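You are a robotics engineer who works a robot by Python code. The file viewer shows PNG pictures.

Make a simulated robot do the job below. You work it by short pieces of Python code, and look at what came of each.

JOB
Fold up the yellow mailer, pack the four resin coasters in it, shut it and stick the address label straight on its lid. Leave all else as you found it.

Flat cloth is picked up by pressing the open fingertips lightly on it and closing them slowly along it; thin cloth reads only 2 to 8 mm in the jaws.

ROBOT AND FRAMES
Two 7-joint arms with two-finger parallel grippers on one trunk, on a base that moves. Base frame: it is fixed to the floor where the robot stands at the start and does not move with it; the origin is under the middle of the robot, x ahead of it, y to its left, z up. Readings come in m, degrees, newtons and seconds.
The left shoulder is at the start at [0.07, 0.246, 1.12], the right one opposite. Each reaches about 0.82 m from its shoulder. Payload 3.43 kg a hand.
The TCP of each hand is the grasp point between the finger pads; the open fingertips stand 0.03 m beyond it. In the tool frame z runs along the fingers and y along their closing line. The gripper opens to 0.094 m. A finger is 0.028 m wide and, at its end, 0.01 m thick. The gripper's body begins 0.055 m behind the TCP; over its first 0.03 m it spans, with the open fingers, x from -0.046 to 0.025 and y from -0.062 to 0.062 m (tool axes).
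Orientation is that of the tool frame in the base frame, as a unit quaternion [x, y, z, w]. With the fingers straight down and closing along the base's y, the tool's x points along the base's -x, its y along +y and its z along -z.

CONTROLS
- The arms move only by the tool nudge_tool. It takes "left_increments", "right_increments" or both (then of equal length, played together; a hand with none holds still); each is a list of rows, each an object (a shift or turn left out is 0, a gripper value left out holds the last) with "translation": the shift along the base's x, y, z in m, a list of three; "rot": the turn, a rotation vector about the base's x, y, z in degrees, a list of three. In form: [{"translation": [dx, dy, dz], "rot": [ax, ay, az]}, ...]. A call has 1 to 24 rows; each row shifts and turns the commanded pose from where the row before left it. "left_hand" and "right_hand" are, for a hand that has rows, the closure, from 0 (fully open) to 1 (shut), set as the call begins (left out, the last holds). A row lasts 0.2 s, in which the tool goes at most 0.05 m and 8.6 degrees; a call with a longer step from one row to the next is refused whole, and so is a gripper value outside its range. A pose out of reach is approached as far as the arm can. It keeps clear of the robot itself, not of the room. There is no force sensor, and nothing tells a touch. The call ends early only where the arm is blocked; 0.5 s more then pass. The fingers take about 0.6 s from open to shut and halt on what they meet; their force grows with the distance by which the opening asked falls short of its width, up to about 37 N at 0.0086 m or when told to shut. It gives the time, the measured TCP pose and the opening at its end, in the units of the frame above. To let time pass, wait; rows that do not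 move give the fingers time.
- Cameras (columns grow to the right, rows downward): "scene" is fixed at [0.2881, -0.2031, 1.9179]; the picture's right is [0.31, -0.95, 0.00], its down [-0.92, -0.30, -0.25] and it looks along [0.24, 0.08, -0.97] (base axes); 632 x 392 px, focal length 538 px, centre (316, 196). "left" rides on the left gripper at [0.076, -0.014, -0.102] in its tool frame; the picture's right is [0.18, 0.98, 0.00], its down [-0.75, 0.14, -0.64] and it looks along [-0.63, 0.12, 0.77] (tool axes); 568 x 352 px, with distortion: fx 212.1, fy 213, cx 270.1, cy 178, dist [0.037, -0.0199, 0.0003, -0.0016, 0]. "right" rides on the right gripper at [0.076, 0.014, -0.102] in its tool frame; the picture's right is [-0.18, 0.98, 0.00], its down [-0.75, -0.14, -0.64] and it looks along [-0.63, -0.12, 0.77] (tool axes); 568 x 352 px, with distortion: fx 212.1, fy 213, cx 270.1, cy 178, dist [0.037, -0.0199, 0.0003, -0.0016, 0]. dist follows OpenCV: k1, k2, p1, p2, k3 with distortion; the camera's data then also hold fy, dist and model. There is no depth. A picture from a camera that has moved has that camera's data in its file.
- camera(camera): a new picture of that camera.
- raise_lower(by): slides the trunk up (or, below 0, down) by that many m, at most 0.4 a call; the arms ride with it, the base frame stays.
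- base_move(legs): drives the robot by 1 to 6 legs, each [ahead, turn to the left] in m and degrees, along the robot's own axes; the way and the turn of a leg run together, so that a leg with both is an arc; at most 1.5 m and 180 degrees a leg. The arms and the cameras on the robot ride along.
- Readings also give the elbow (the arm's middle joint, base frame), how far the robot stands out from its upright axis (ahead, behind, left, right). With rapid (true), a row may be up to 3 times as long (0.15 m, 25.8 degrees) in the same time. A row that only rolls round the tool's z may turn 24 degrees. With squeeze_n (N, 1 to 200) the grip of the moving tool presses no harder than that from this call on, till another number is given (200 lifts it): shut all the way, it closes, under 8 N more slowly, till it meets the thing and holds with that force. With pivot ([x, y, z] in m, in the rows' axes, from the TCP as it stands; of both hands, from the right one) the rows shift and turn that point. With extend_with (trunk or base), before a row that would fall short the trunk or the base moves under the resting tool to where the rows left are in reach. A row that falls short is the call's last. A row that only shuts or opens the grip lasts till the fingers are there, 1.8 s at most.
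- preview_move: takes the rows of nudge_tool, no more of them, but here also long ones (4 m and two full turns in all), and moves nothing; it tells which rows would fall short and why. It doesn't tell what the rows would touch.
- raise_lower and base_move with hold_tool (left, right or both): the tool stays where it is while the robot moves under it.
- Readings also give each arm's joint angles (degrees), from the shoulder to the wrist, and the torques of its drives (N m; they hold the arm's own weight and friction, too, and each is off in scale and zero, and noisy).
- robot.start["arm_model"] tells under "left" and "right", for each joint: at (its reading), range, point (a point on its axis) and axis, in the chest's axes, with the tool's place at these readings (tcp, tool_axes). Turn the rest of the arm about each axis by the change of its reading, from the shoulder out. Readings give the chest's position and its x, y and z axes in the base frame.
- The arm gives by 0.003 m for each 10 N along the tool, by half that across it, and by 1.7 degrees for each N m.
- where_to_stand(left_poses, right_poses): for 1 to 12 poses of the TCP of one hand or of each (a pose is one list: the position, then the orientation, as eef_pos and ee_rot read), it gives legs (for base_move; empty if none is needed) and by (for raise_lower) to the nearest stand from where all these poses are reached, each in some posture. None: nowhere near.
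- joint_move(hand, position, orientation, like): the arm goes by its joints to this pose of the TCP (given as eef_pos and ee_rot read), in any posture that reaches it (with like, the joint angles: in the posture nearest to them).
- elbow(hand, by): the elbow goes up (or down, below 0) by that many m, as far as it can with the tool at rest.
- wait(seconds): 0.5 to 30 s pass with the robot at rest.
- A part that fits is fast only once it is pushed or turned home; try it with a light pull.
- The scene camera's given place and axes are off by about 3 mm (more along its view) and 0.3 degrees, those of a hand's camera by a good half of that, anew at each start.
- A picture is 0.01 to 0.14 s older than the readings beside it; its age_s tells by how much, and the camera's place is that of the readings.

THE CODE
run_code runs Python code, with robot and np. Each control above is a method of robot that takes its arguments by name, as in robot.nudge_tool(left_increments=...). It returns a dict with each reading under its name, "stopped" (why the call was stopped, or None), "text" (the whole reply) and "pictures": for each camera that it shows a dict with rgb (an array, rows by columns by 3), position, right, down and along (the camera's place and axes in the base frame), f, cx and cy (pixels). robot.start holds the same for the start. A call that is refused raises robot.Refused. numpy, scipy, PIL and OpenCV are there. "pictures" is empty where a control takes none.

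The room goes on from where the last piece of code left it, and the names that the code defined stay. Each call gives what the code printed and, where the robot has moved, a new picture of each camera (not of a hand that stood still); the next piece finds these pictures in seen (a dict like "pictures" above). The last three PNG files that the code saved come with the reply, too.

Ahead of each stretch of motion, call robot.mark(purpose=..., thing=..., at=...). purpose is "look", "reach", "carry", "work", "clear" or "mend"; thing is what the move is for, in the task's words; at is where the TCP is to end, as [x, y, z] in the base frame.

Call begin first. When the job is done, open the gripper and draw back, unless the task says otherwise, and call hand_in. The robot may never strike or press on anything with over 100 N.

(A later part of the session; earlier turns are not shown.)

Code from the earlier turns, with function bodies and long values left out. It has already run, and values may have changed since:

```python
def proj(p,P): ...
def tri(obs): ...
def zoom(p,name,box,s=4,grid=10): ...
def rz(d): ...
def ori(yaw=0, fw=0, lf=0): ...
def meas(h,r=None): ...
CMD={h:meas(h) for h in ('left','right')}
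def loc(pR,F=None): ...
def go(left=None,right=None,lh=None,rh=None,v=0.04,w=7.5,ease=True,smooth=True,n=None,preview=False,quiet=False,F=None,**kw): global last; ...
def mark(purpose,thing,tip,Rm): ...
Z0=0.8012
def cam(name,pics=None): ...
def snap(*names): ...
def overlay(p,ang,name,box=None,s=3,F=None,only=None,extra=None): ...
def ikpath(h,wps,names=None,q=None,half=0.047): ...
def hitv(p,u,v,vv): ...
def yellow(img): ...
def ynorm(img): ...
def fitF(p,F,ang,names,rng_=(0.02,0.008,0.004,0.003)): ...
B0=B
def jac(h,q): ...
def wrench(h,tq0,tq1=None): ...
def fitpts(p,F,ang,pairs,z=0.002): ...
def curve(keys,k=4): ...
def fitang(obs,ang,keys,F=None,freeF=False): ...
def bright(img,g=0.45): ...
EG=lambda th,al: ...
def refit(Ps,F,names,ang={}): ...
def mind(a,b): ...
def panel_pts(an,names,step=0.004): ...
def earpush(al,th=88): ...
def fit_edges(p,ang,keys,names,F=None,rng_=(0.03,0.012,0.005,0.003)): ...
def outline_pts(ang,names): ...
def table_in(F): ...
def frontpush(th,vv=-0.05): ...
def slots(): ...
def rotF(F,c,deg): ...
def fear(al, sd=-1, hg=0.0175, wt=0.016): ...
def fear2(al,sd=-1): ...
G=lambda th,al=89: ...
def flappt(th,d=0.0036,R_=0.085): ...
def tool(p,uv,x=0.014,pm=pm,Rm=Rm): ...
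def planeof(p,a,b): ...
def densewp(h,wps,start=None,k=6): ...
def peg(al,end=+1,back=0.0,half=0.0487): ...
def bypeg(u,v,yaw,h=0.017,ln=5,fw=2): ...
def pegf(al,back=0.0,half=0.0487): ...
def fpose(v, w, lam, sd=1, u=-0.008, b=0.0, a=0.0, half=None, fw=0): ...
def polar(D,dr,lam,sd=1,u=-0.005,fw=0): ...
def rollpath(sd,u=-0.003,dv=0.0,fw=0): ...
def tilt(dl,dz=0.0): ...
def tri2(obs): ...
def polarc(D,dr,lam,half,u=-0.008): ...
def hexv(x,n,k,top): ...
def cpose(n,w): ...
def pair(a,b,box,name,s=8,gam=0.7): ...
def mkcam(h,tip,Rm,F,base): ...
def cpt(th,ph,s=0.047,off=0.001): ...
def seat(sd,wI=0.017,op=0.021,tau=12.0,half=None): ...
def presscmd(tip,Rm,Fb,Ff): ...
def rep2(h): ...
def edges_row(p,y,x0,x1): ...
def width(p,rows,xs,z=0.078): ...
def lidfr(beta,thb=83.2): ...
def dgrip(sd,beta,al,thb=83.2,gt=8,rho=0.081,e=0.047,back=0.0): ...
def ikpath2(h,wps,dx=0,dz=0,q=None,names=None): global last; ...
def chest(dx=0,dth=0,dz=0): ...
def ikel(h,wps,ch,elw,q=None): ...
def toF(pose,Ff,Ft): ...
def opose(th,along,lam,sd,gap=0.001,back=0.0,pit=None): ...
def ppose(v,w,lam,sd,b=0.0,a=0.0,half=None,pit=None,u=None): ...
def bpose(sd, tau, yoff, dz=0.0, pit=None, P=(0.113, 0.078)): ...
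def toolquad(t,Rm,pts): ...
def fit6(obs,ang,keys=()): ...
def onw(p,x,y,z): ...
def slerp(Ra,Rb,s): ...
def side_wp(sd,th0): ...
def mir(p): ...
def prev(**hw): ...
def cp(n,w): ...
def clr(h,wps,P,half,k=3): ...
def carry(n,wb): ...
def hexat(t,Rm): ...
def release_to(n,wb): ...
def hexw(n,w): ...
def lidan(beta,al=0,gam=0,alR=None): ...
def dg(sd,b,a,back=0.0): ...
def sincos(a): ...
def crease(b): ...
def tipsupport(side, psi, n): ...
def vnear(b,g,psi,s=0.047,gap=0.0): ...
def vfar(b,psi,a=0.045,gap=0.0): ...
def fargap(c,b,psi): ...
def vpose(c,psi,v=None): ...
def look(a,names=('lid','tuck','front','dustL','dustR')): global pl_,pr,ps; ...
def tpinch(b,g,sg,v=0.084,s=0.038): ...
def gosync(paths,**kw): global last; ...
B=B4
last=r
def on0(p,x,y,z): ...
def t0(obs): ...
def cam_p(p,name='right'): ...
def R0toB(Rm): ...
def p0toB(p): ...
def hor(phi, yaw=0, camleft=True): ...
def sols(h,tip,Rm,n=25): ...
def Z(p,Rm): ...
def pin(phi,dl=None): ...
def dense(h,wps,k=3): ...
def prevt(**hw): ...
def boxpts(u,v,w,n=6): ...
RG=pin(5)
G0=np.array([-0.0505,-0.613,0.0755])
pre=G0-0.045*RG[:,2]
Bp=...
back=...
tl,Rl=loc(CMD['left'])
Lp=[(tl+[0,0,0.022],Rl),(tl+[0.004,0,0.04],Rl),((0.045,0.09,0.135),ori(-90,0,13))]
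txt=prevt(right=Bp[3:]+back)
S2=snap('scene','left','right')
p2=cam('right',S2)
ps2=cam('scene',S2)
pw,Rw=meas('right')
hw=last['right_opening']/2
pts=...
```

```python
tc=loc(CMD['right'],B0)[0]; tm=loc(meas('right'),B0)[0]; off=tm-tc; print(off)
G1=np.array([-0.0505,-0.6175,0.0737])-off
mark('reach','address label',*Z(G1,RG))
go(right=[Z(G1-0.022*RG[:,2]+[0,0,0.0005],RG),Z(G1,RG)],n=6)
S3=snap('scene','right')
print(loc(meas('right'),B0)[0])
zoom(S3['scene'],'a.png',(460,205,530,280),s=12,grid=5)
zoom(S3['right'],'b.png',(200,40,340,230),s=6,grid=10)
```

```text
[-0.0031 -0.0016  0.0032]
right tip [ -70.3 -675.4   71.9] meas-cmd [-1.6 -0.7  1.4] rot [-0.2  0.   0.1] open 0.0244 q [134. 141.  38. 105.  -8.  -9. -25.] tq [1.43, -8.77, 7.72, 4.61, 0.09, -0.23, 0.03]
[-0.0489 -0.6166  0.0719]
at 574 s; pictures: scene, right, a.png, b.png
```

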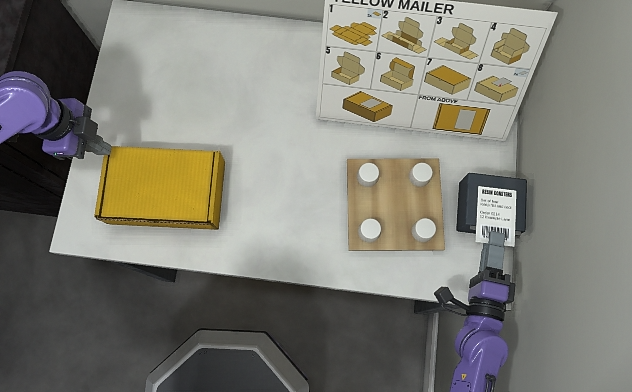

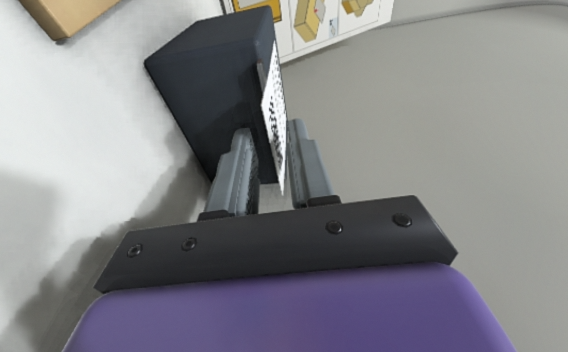

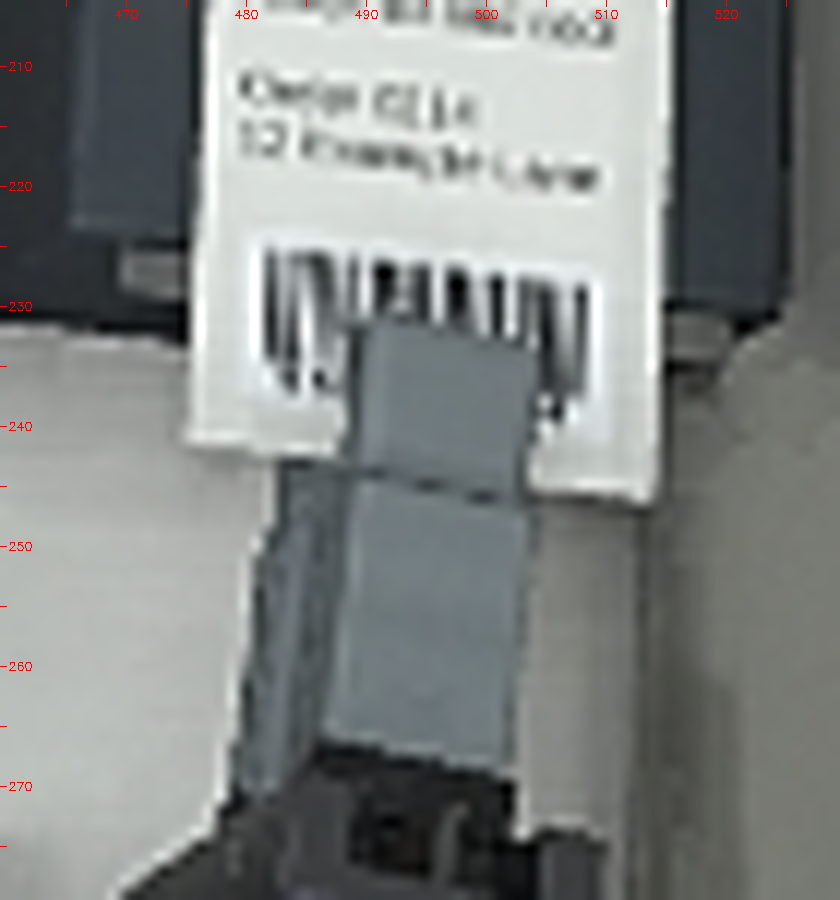

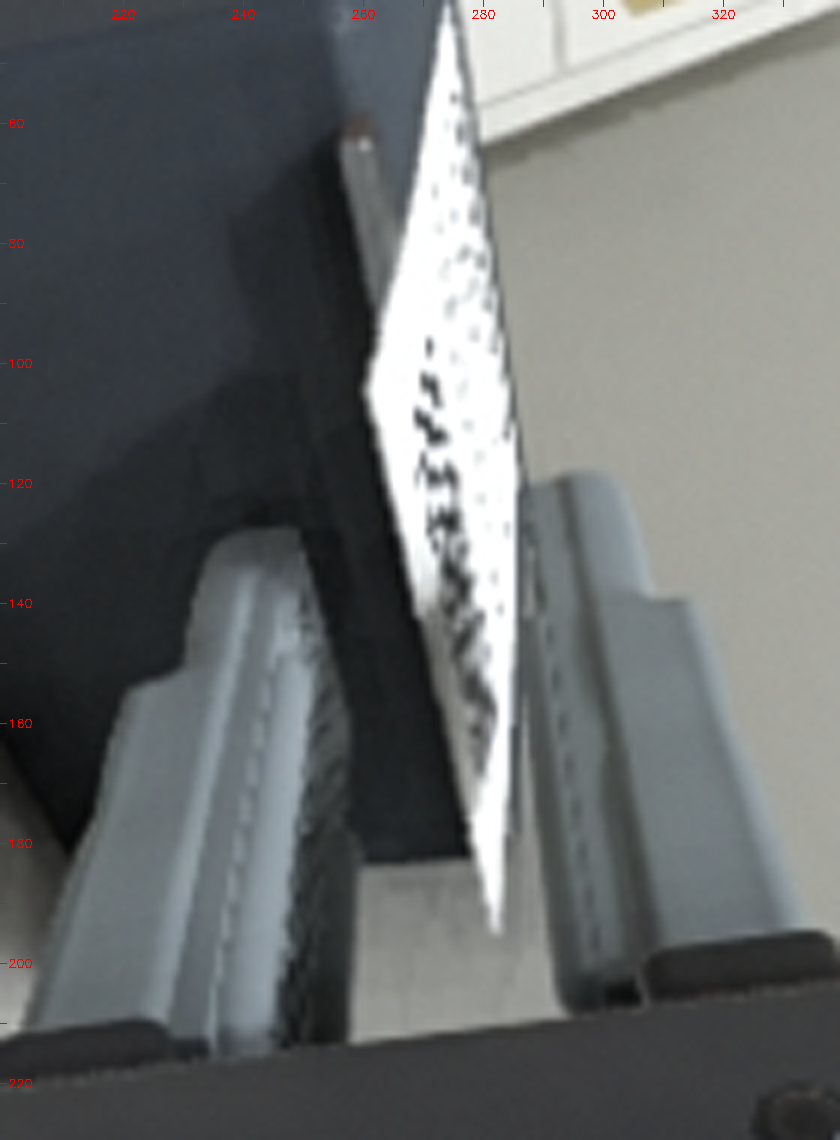

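```python
G2=G1+[0,0,0.002]
mark('reach','address label',*Z(G2,RG))
go(right=[Z(G2,RG)],rh=1.0,n=6)
S4=snap('scene','right')
print(loc(meas('right'),B0)[0])
zoom(S4['scene'],'a.png',(460,175,530,280),s=9,grid=5)
zoom(S4['right'],'b.png',(200,20,340,230),s=5,grid=10)
```

```text
right tip [ -71.  -675.7   76.4] meas-cmd [-2.3 -1.   3.9] rot [-0.1 -0.5  0.1] open 0.0004 q [134. 141.  39. 106.  -8.  -9. -25.] tq [-0.05, -8.41, 6.79, 4.56, 0.05, -0.19, 0.07]
[-0.0496 -0.617   0.0764]
at 576 s; pictures: scene, right, a.png, b.png
```

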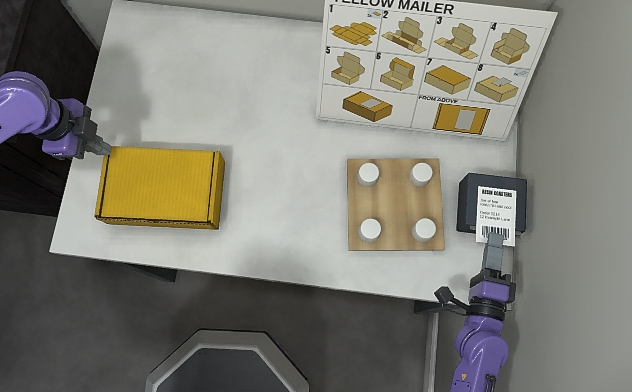

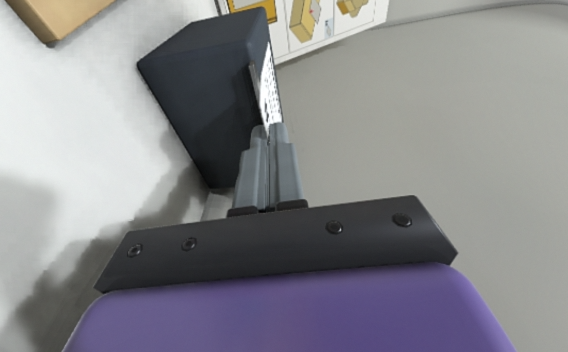

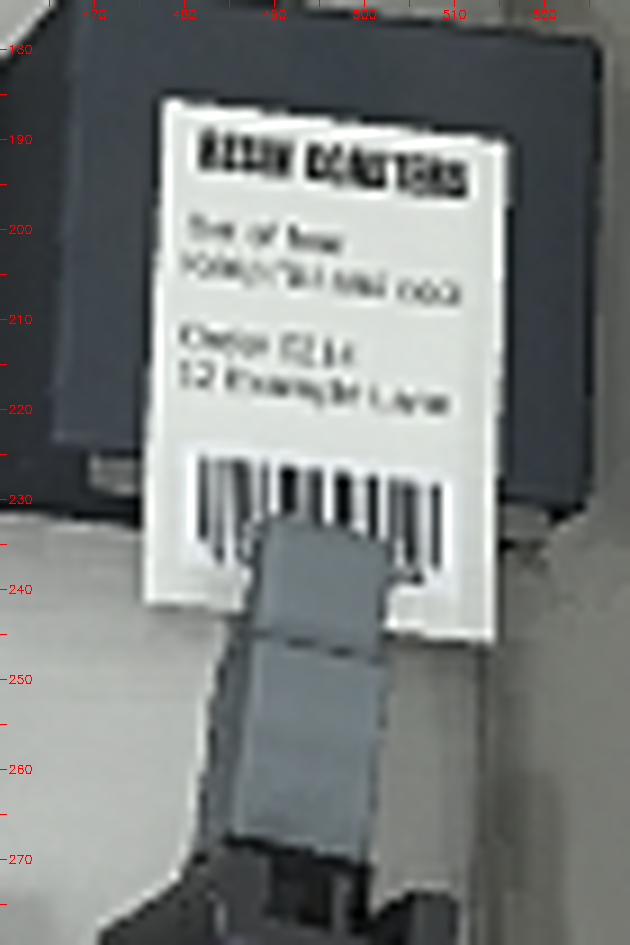

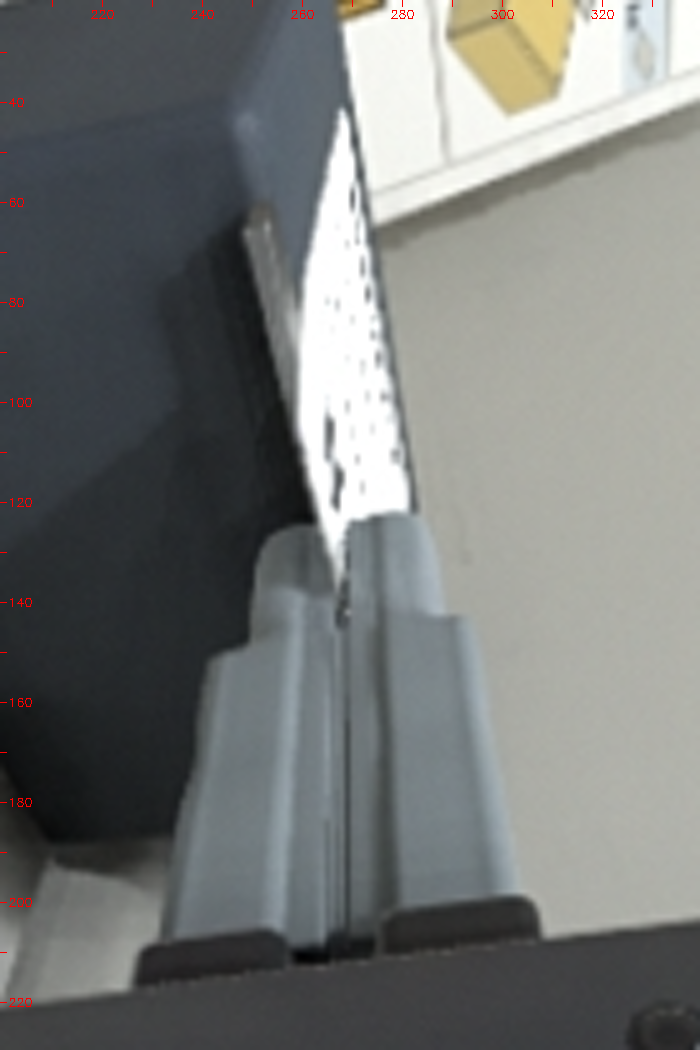

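```python
pl=[Z(G2+[0.003,0,0.018],pin(16)),Z(G2+[0.011,0,0.040],pin(26)),Z(G2+[0.012,0,0.066],pin(28))]
print(prevt(right=pl+back[2:]))
mark('work','address label',*pl[-1])
go(right=pl,n=12)
S5=snap('scene','right')
print(loc(meas('right'),B0)[0])
zoom(S5['scene'],'a.png',(445,155,545,280),s=8,grid=5)
zoom(S5['right'],'b.png',(120,0,380,230),s=4,grid=10)
```

```text
every row is in reach
right tip [ -57.7 -676.4  140.5] meas-cmd [-1.  -0.7  1.9] rot [-0.3  0.1  0. ] open 0.0004 q [ 56. 119.  99. 115.  20.   7. -18.] tq [3.14, 7.46, 8.66, -1.89, -0.07, -0.23, 0.07]
[-0.0363 -0.6167  0.1405]
at 579 s; pictures: scene, right, a.png, b.png
```

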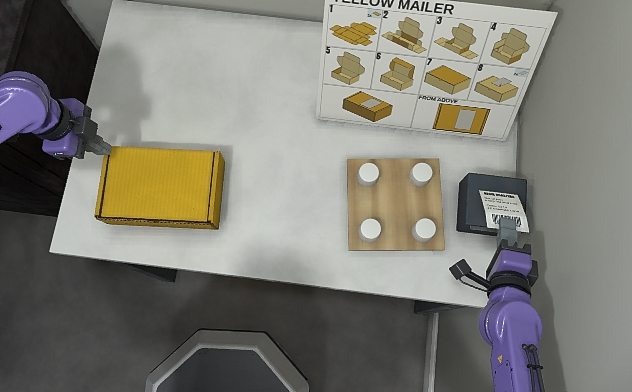

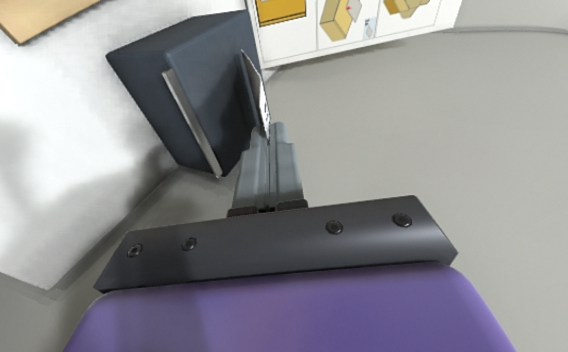

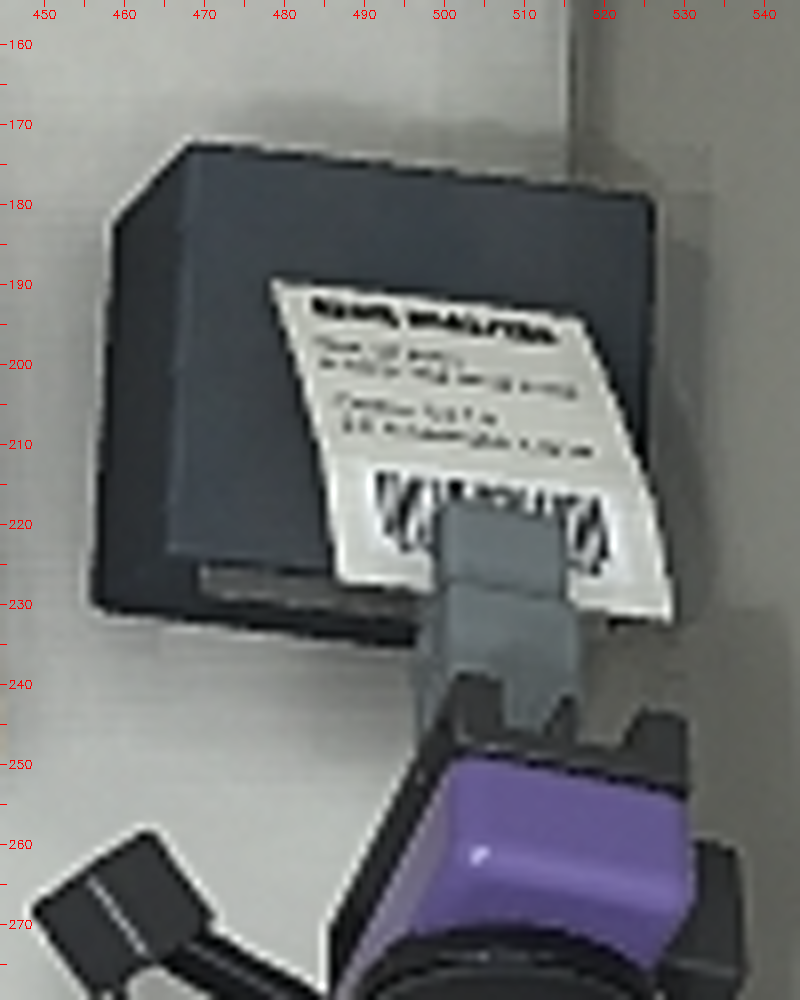

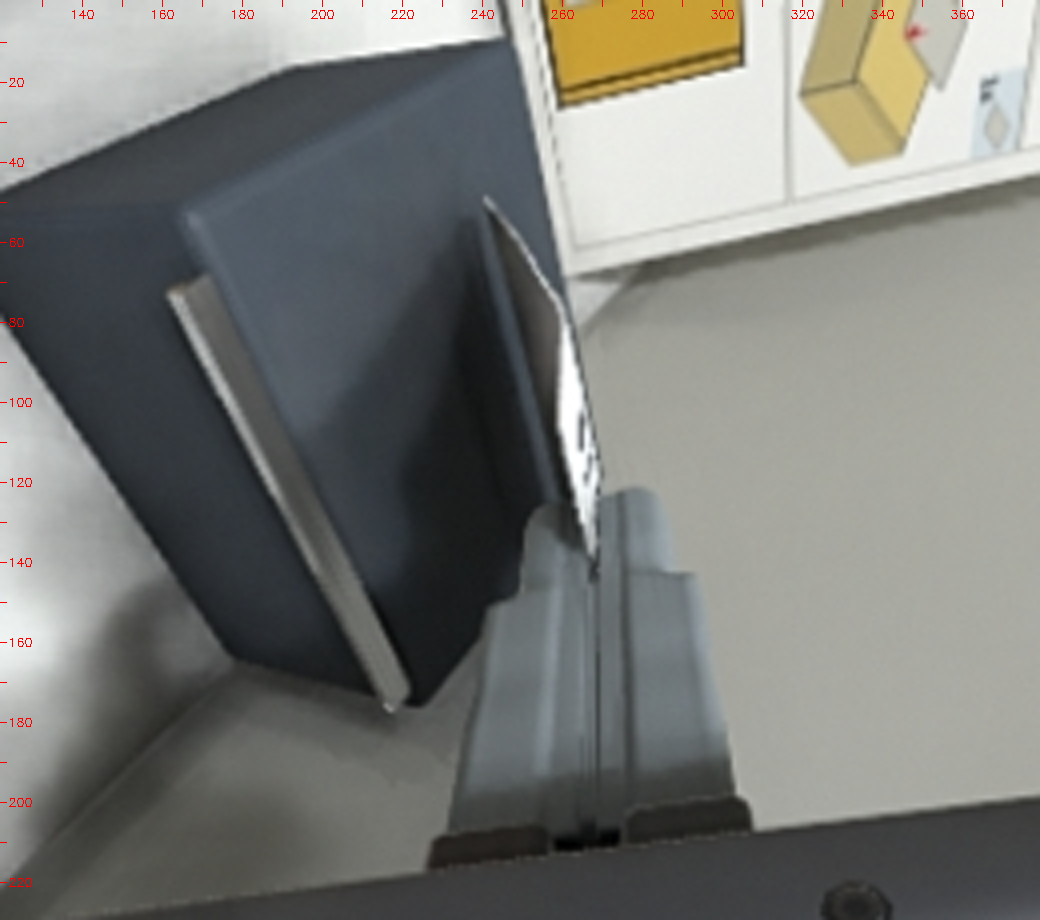

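```python
p5=cam('right',S5); ps5=cam('scene',S5)
print('BL',t0([(ps5,478.2,189.5),(p5,241,49)]))
print('FL',t0([(ps5,486.5,227.5),(p5,259.5,104)]))
for z in (0.078,0.082): print([on0(ps5,x,y,z) for x,y in ((478.2,189.5),(517,194.2))])
for z in (0.145,0.149): print([on0(ps5,x,y,z) for x,y in ((486.5,227.5),(528.5,232.2))])
acc2=np.mean([snap('scene')['scene']['rgb'].astype(float) for i in range(6)],0).astype(np.uint8)
pa=dict(ps5); pa['rgb']=acc2
overlay(pa,lidan(0,90,90),'a.png',box=(85,135,235,240),s=8,only=['lid'])
zoom(acc2,'b.png',(85,135,235,240),s=8,grid=5)
SL=snap('left'); overlay(cam('left',SL),lidan(0,90,90),'c.png',box=(90,0,350,220),s=4,only=['lid'])
```

```text
BL (array([  34.8, -578.9,   83. ]), array([1., 1.]))
FL (array([ -57.2, -576.6,  153.8]), array([0.2, 0.2]))
[array([  36.4, -579.3,   78. ]), array([  36.2, -656.6,   78. ])]
[array([  35.1, -578.2,   82. ]), array([  34.9, -655.2,   82. ])]
[array([ -55.1, -579.4,  145. ]), array([ -54.5, -656.2,  145. ])]
[array([ -56.1, -578.2,  149. ]), array([ -55.4, -654.7,  149. ])]
at 579 s; pictures: a.png, b.png, c.png
```

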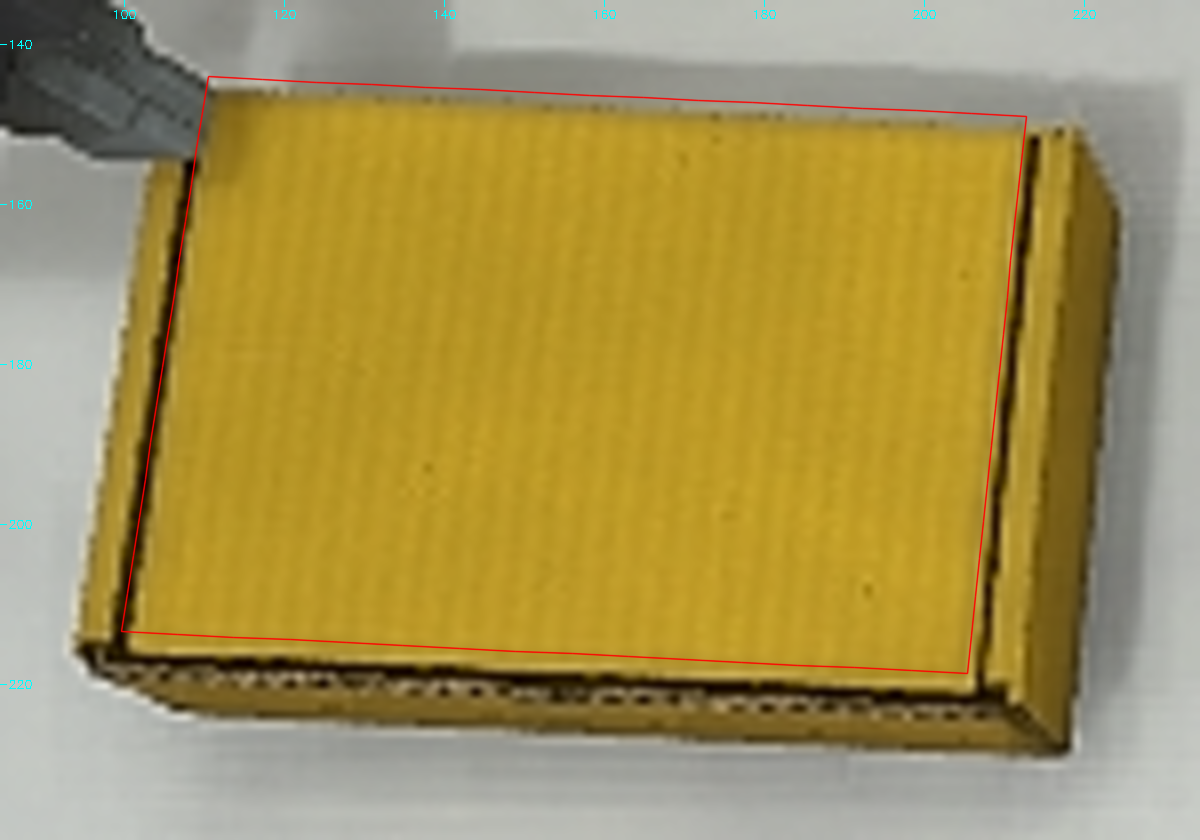

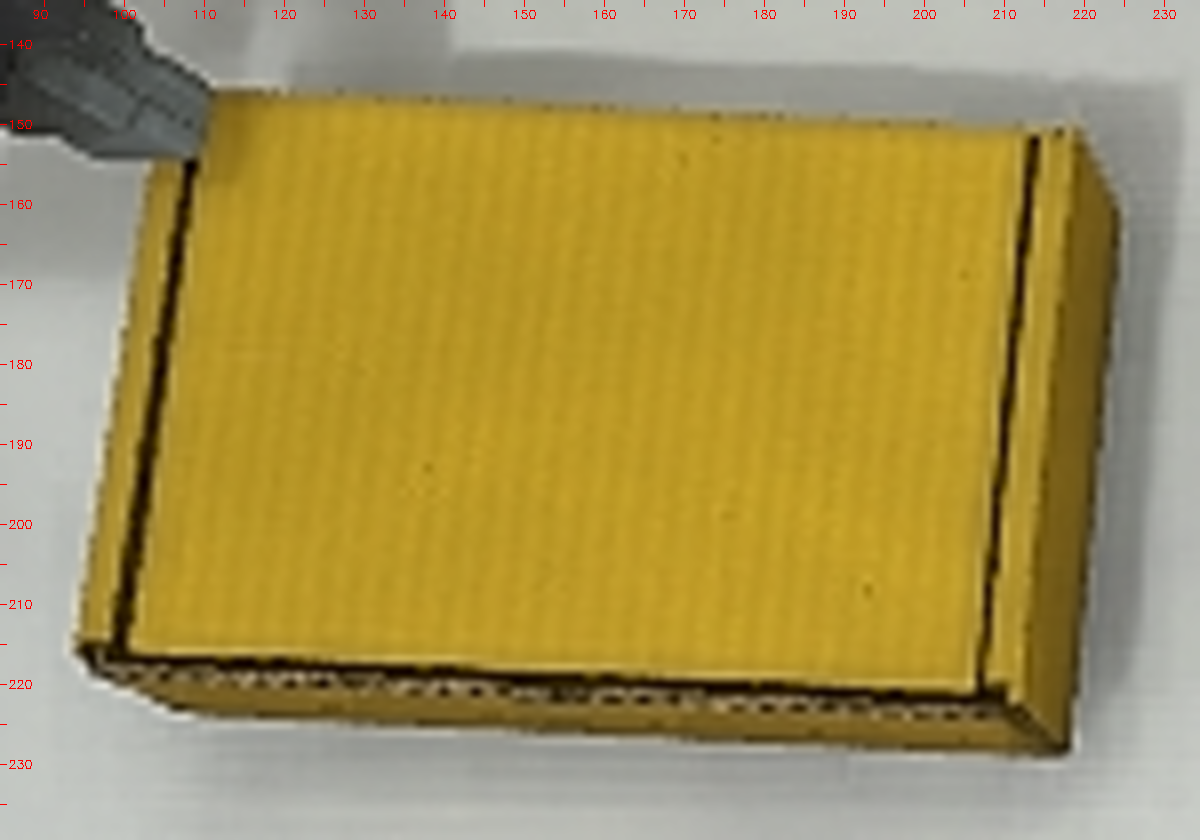

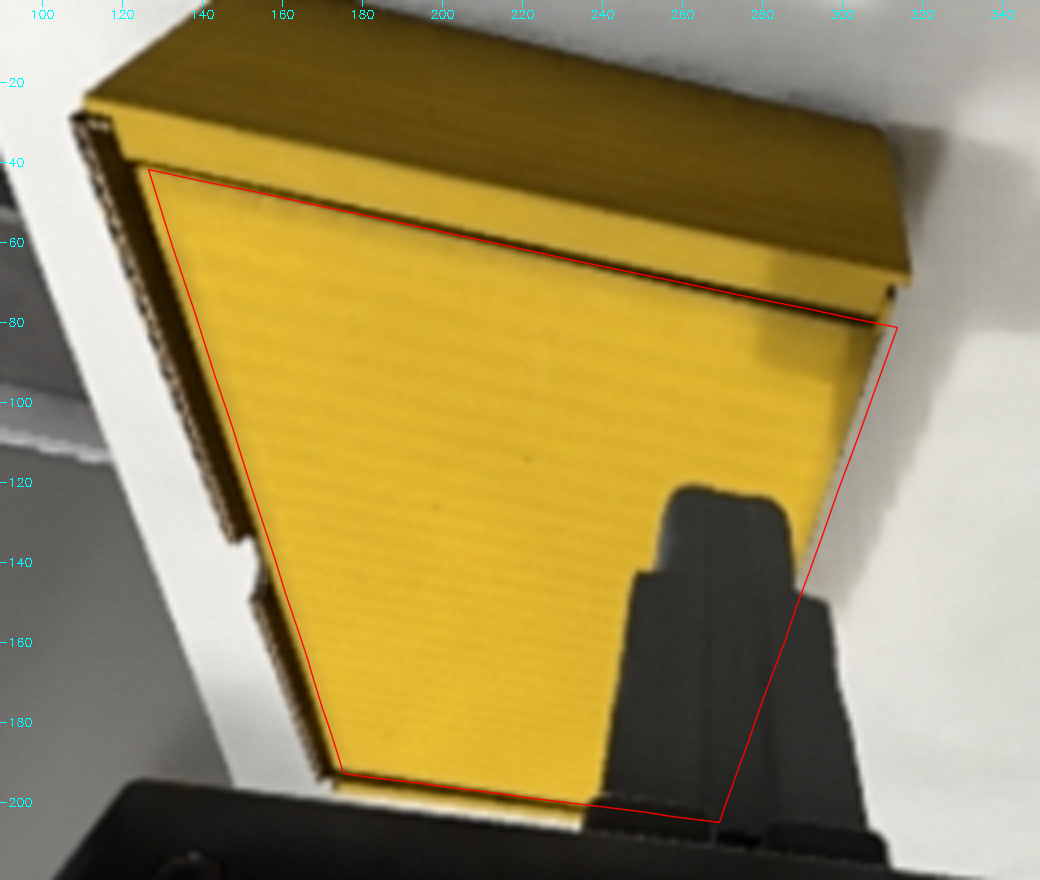

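```python
VL=-0.022
hov=((-0.0245,VL+0.001,0.131),pin(15))
carry=[Z((-0.028,-0.56,0.168),pin(26)),Z((-0.005,-0.42,0.18),pin(23)),Z((0.0,-0.26,0.175),pin(20)),((-0.018,-0.15,0.155),pin(17)),hov]
rest=[((-0.038,VL,0.088),pin(15)),((-0.075,VL,0.10),pin(15)),((-0.09,VL-0.03,0.14),pin(20,10))]
txt=prevt(right=carry+rest); print(txt)
q=ikpath('right',carry+rest,half=0.003)
assert txt.startswith('every')
mark('carry','address label',*hov)
go(right=carry,v=0.032,w=5)
S6=snap('scene','right','left')
print(B.l(np.array(last['right_elbow'])))
zoom(S6['scene'],'a.png',(85,125,235,250),s=7,grid=5)
zoom(S6['right'],'b.png',(120,0,380,230),s=4,grid=10)
zoom(S6['left'],'c.png',(90,0,350,220),s=4,grid=10)
```

```text
every row is in reach
0 [ 58. 119. 101. 124.  16.  19. -18.] err 0.0 elbow [-0.55 -0.59  0.39] wrist [-0.24  -0.583  0.264] low [-0.143 -0.579  0.148]
1 [ 60. 105. 106. 138.  -1.  51. -19.] err 0.0 elbow [-0.49 -0.61  0.35] wrist [-0.211 -0.445  0.265] low [-0.109 -0.442  0.155]
2 [ 64.  72. 100. 141. -25.  94. -31.] err 0.0 elbow [-0.35 -0.59  0.27] wrist [-0.199 -0.285  0.25 ] low [-0.091 -0.282  0.145]
3 [ 70.  35.  87. 131. -50. 127. -43.] err 0.0 elbow [-0.22 -0.46  0.23] wrist [-0.227 -0.127  0.219] low [-0.114 -0.116  0.12 ]
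4 [ 70.   8.  82. 109. -58. 138. -46.] err 0.0 elbow [-0.18 -0.33  0.22] wrist [-0.236  0.002  0.188] low [-0.12   0.013  0.092]
5 [ 67.   7.  77. 107. -61. 138. -41.] err 0.0 elbow [-0.19 -0.33  0.2 ] wrist [-0.249  0.001  0.145] low [-0.133  0.012  0.049]
6 [ 73.   4.  72. 112. -66. 154. -47.] err 0.0 elbow [-0.18 -0.31  0.23] wrist [-0.286  0.001  0.157] low [-0.17   0.012  0.061]
7 [ 69.  25.  82. 134. -49. 124. -38.] err 0.0 elbow [-0.2  -0.41  0.22] wrist [-0.294 -0.09   0.214] low [-0.182 -0.112  0.108]
right tip [-25.1 -21.6 133. ] meas-cmd [-0.6 -0.6  2. ] rot [-0.2  0.5 -0.2] open 0.0004 q [ 69.   8.  84. 110. -59. 139. -48.] tq [11.73, -1.69, 8.51, 2.88, -0.86, -0.64, 0.1]
[-0.1849 -0.3312  1.013 ]
at 584 s; pictures: scene, right, a.png, b.png, c.png
```

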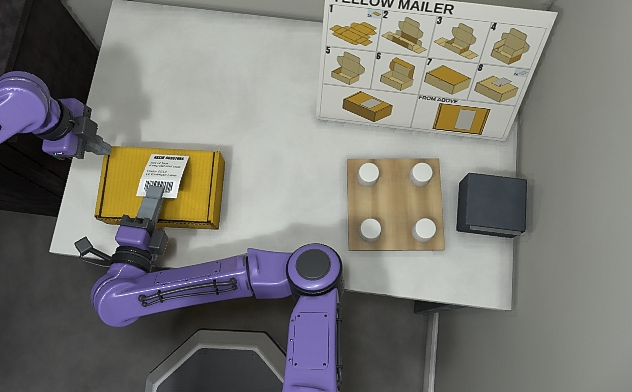

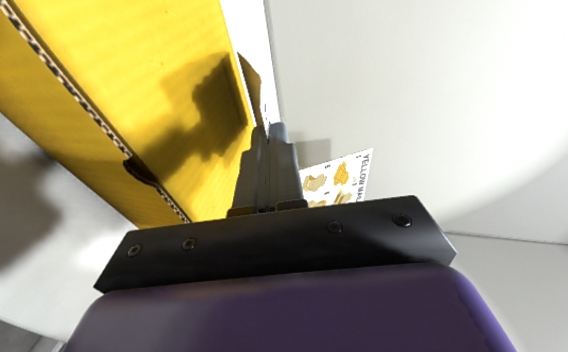

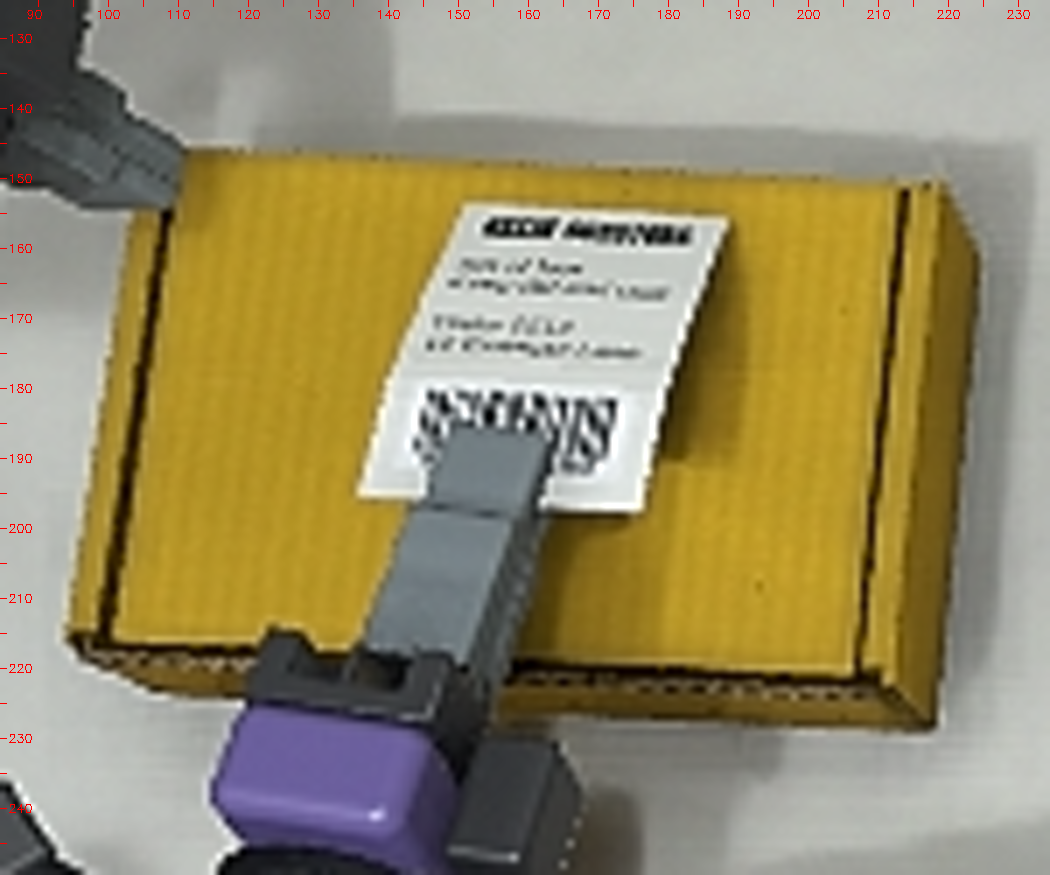

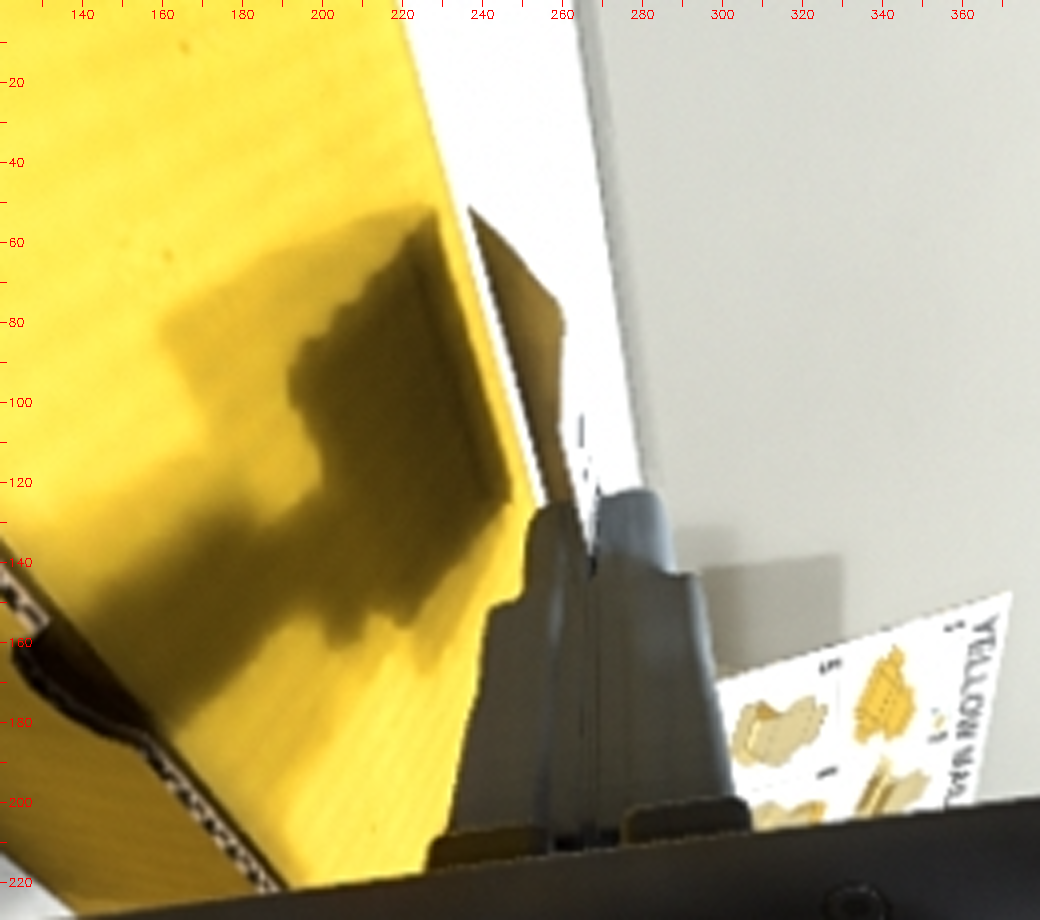

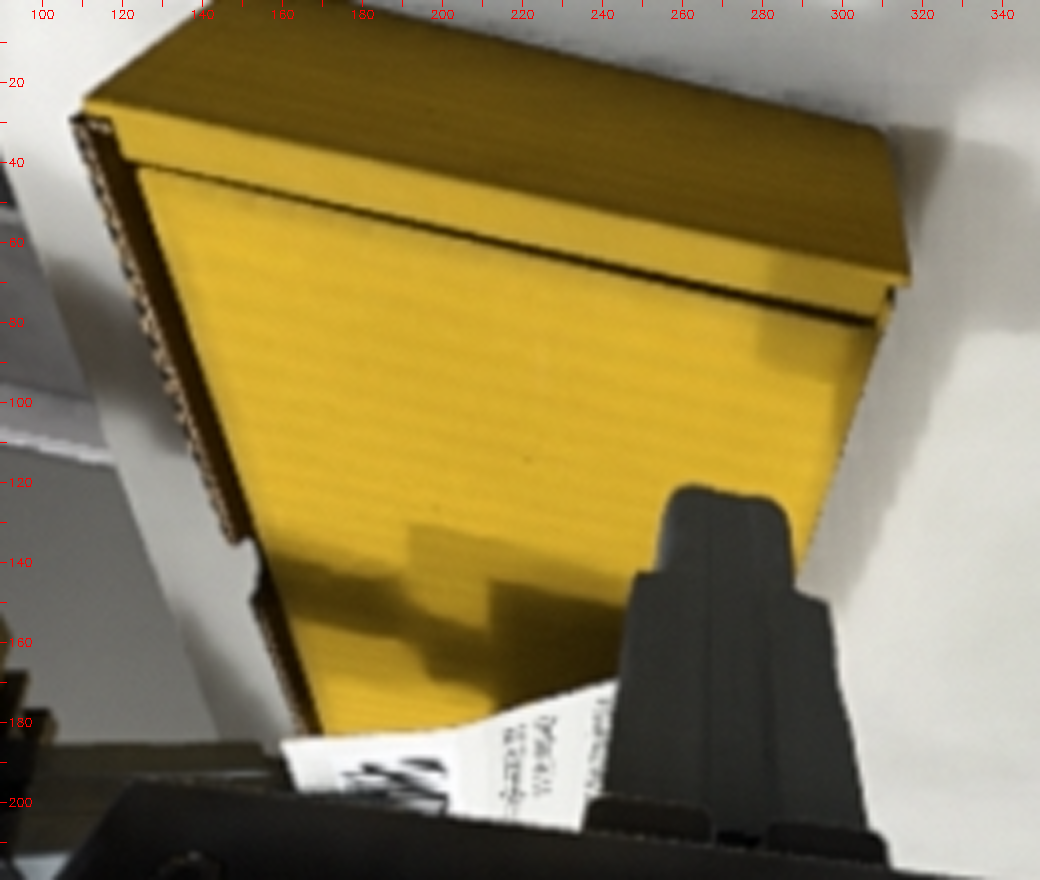

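```python
p6=cam('right',S6); ps6=cam('scene',S6); pl6=cam('left',S6)
def tB(obs):
    X,res=tri(obs); return ((B.l(X)-[0,0,Z0])*1000).round(1),(np.array(res)*1000).round(1)
# sub-pixel corners from line fits on the blue channel of an averaged scene picture
def avg(n=8): return np.mean([snap('scene')['scene']['rgb'].astype(float) for i in range(n)],0)
A6=avg()
from scipy.ndimage import map_coordinates
def edgefit(img,a,b,half=2.5,m=14,trim=0.12):
    a=np.array(a,float); b=np.array(b,float); d=(b-a)/np.linalg.norm(b-a); nn=np.array([-d[1],d[0]]); out=[]
    for s in np.linspace(trim,1-trim,m):
        c0=a+s*(b-a); ts=np.linspace(-half,half,51); Pp=c0+ts[:,None]*nn
        vals=map_coordinates(img,[Pp[:,1],Pp[:,0]],order=1); g=np.abs(np.gradient(vals))**2
        out.append(c0+nn*(g@ts/g.sum()))
    return np.array(out)
def lineB(p,pts,z):
    Q=np.array([onw(p,x,y,z)[:2] for x,y in pts]); m=Q.mean(0); d=np.linalg.svd(Q-m)[2][0]
    ang=(np.degrees(np.arctan2(d[1],d[0]))+45)%90-45
    return m.round(1),round(ang,2)
yel=A6[...,2]
print('far corner L',tB([(ps6,150.5,153),(p6,236.3,50.5)]))
print('near corner L',tB([(ps6,135.2,195),(pl6,159.5,184.3)]))
print('label far edge',lineB(ps6,edgefit(yel,(150.5,153),(188.7,155.2),half=1.6),0.088))
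print('label far corners',[onw(ps6,x,y,0.088) for x,y in ((150.5,153),(188.7,155.2))])
print('label near corners',[onw(ps6,x,y,0.137) for x,y in ((135.2,195),(176,197.3))])
print('lid back',lineB(ps6,edgefit(yel,(112,145.8),(213,151.2)),0.0765))
red=A6[...,0]
print('lid right',lineB(ps6,edgefit(red,(212.6,152),(206.2,220),half=1.2),0.076),'lid left',lineB(ps6,edgefit(red,(108.8,156),(100.8,215),half=1.2),0.076))
print('lid front',lineB(ps6,edgefit(red,(160,218.6),(205,220.6),half=1.2),0.075))
```

```text
far corner L (array([56.6, 15.1, 89.6]), array([1.2, 1.2]))
near corner L (array([-43.7,  16.9, 140.1]), array([0.1, 0.1]))
label far edge (array([ 56.3, -22.1]), np.float64(-0.52))
label far corners [array([57.8, 16.8, 88. ]), array([ 57. , -60.7,  88. ])]
label near corners [array([-43. ,  18.1, 137. ]), array([-43.6, -59.1, 137. ])]
lid back (array([73.6, -2.5]), np.float64(0.03))
lid right (array([  -1.6, -107. ]), np.float64(0.53)) lid left (array([-11.2, 103.7]), np.float64(1.14))
lid front (array([-73.7, -59.9]), np.float64(0.28))
at 584 s; pictures: none, as the robot has not moved
```

```python
RP=rz(0.8)@pin(15)
o6=np.array([-0.0006,-0.0006,0.002])
vt=-0.0216-0.0003-0.0007
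lay=[(np.array([u,vt,w])-o6,RP) for u,w in ((-0.025,0.126),(-0.0252,0.120),(-0.0305,0.110),(-0.0346,0.100),(-0.0366,0.0915))]
RL=ori(-90,0,0)
Lh=[((0.044,0.03,0.128),ori(-90,0,6)),((0.044,-0.0215,0.105),RL)]
print(prevt(right=lay,left=[Lh[0]]*4+[Lh[1]]))
mark('carry','address label',*lay[-1])
go(right=lay,left=Lh,n=14)
S7=snap('scene','right','left')
zoom(S7['scene'],'a.png',(85,125,235,250),s=7,grid=5)
zoom(S7['right'],'b.png',(120,0,380,230),s=4,grid=10)
zoom(S7['left'],'c.png',(90,0,350,220),s=4,grid=10)
```

```text
every row is in reach
left tip [ 42.7 -23.2 105.4] meas-cmd [-1.3 -1.7  0.4] rot [ 0.  -0.3 -0.1] open 0.0001 q [112.  12.  58.  73. -35. -86. -15.] tq [16.63, 0.69, 7.32, -3.78, -0.16, -0.25, -0.09]
right tip [-37.2 -21.4  91.7] meas-cmd [-1.2  0.6  2.2] rot [-0.3 -0.2  0.3] open 0.0004 q [ 65.   8.  80. 108. -62. 136. -44.] tq [11.26, -2.25, 8.25, 3.25, -0.91, -0.6, 0.08]
at 587 s; pictures: scene, right, left, a.png, b.png, c.png
```

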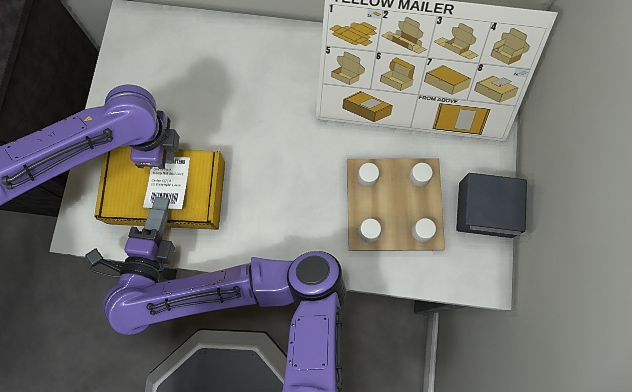

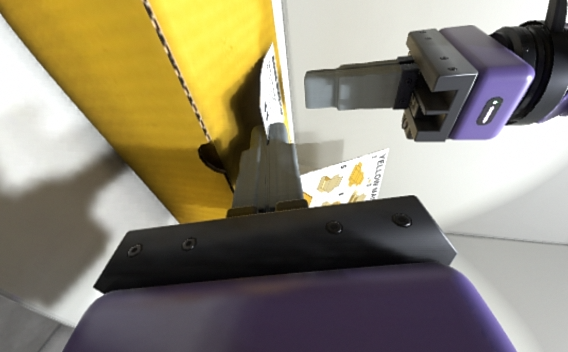

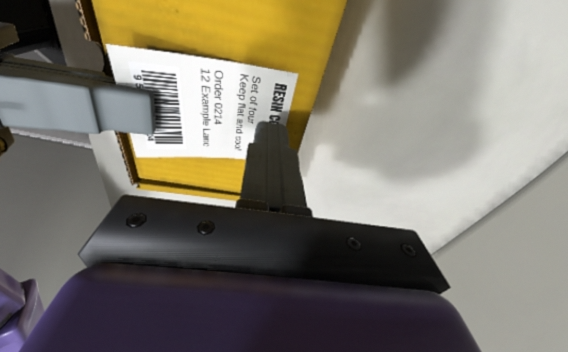

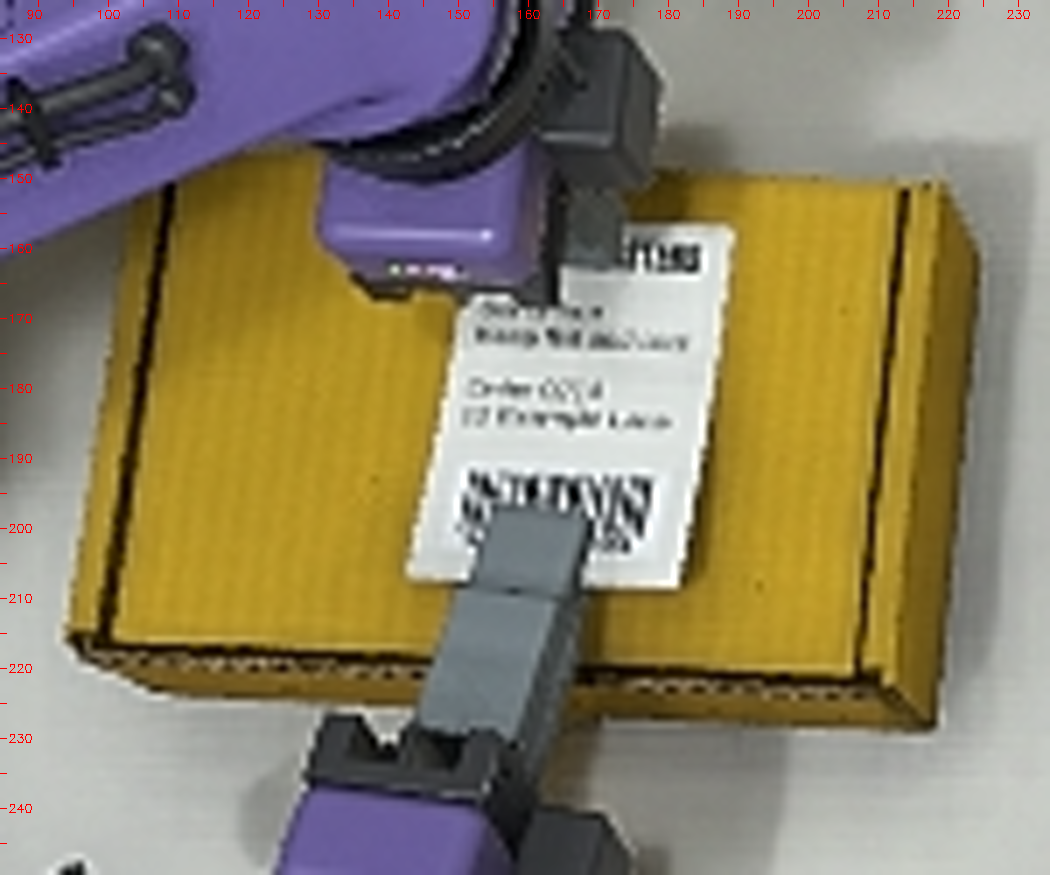

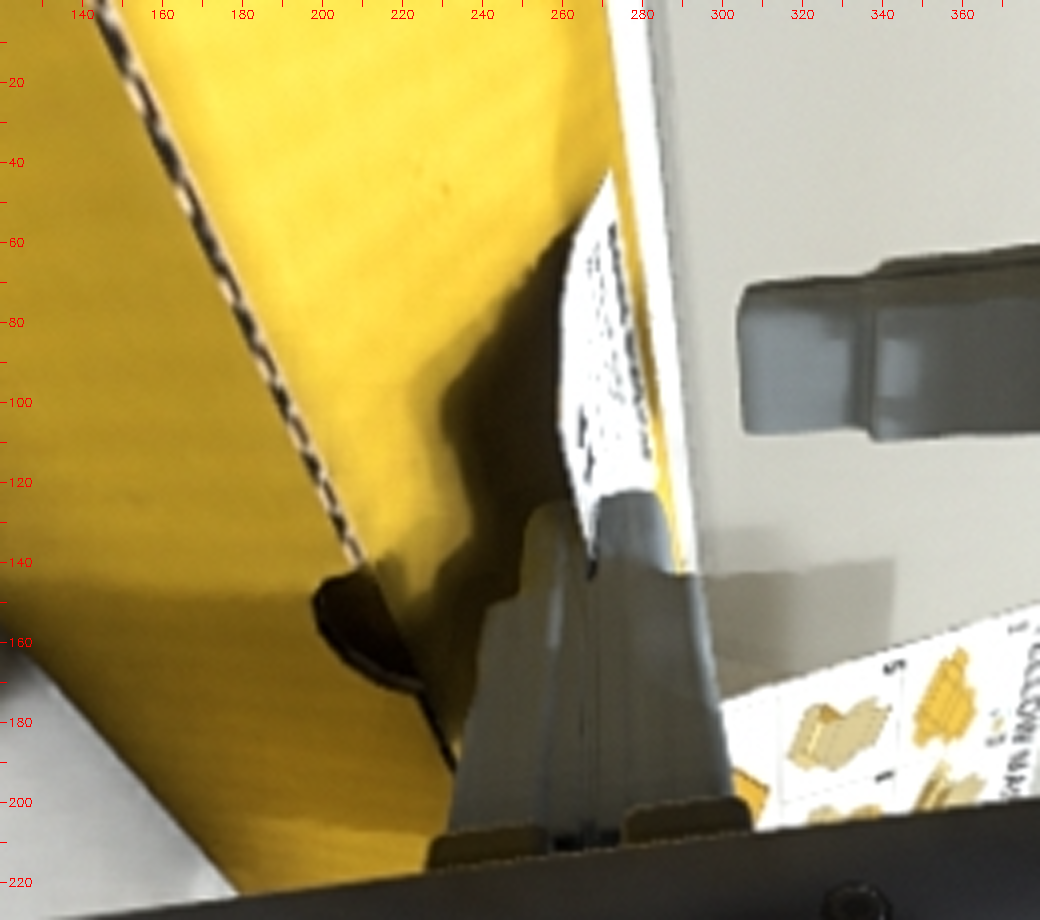

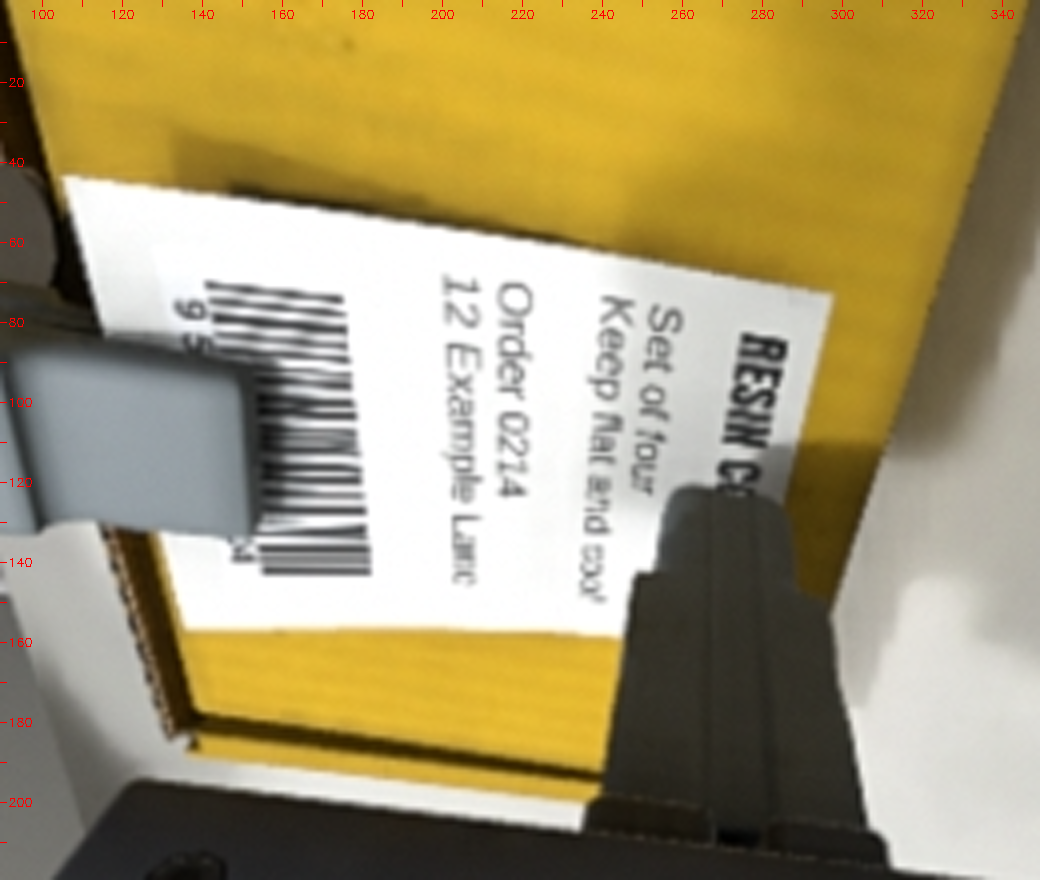

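```python
pl7=cam('left',S7); ps7=cam('scene',S7)
im=S7['left']['rgb'].astype(float)
print('label far',lineB(pl7,edgefit(im[...,2],(297.3,73),(285.5,118),half=3,trim=0.08),0.0765))
print('lid back',lineB(pl7,edgefit(im[...,2],(346,0),(298,148),half=3),0.0765))
print('label left (far part)',lineB(pl7,edgefit(im[...,2],(297,72.5),(255,65),half=3),0.0765))
print('lid right',lineB(pl7,edgefit(im[...,0],(140,177.3),(238,192),half=1.5),0.076))
print([onw(pl7,x,y,z) for x,y,z in ((297.3,72.6,0.0765),(104.8,42.8,0.096),(135.7,157,0.096))])
print([onw(ps7,x,y,z) for x,y,z in ((189.3,156.5,0.0765),(142.3,206.5,0.096),(181.2,208.3,0.096))])
```

```text
label far (array([56.9, -0.4]), np.float64(0.36))
lid back (array([74.4, 15.7]), np.float64(-0.59))
label left (far part) (array([41.2, 15.2]), np.float64(1.54))
lid right (array([ -23.4, -105.4]), np.float64(-1.68))
[array([56.2, 15.8, 76.5]), array([-56.9,  14.6,  96. ]), array([-56.5, -63.4,  96. ])]
[array([ 58.1, -59.2,  76.5]), array([-55.2,  15.9,  96. ]), array([-55. , -60.3,  96. ])]
at 587 s; pictures: none, as the robot has not moved
```

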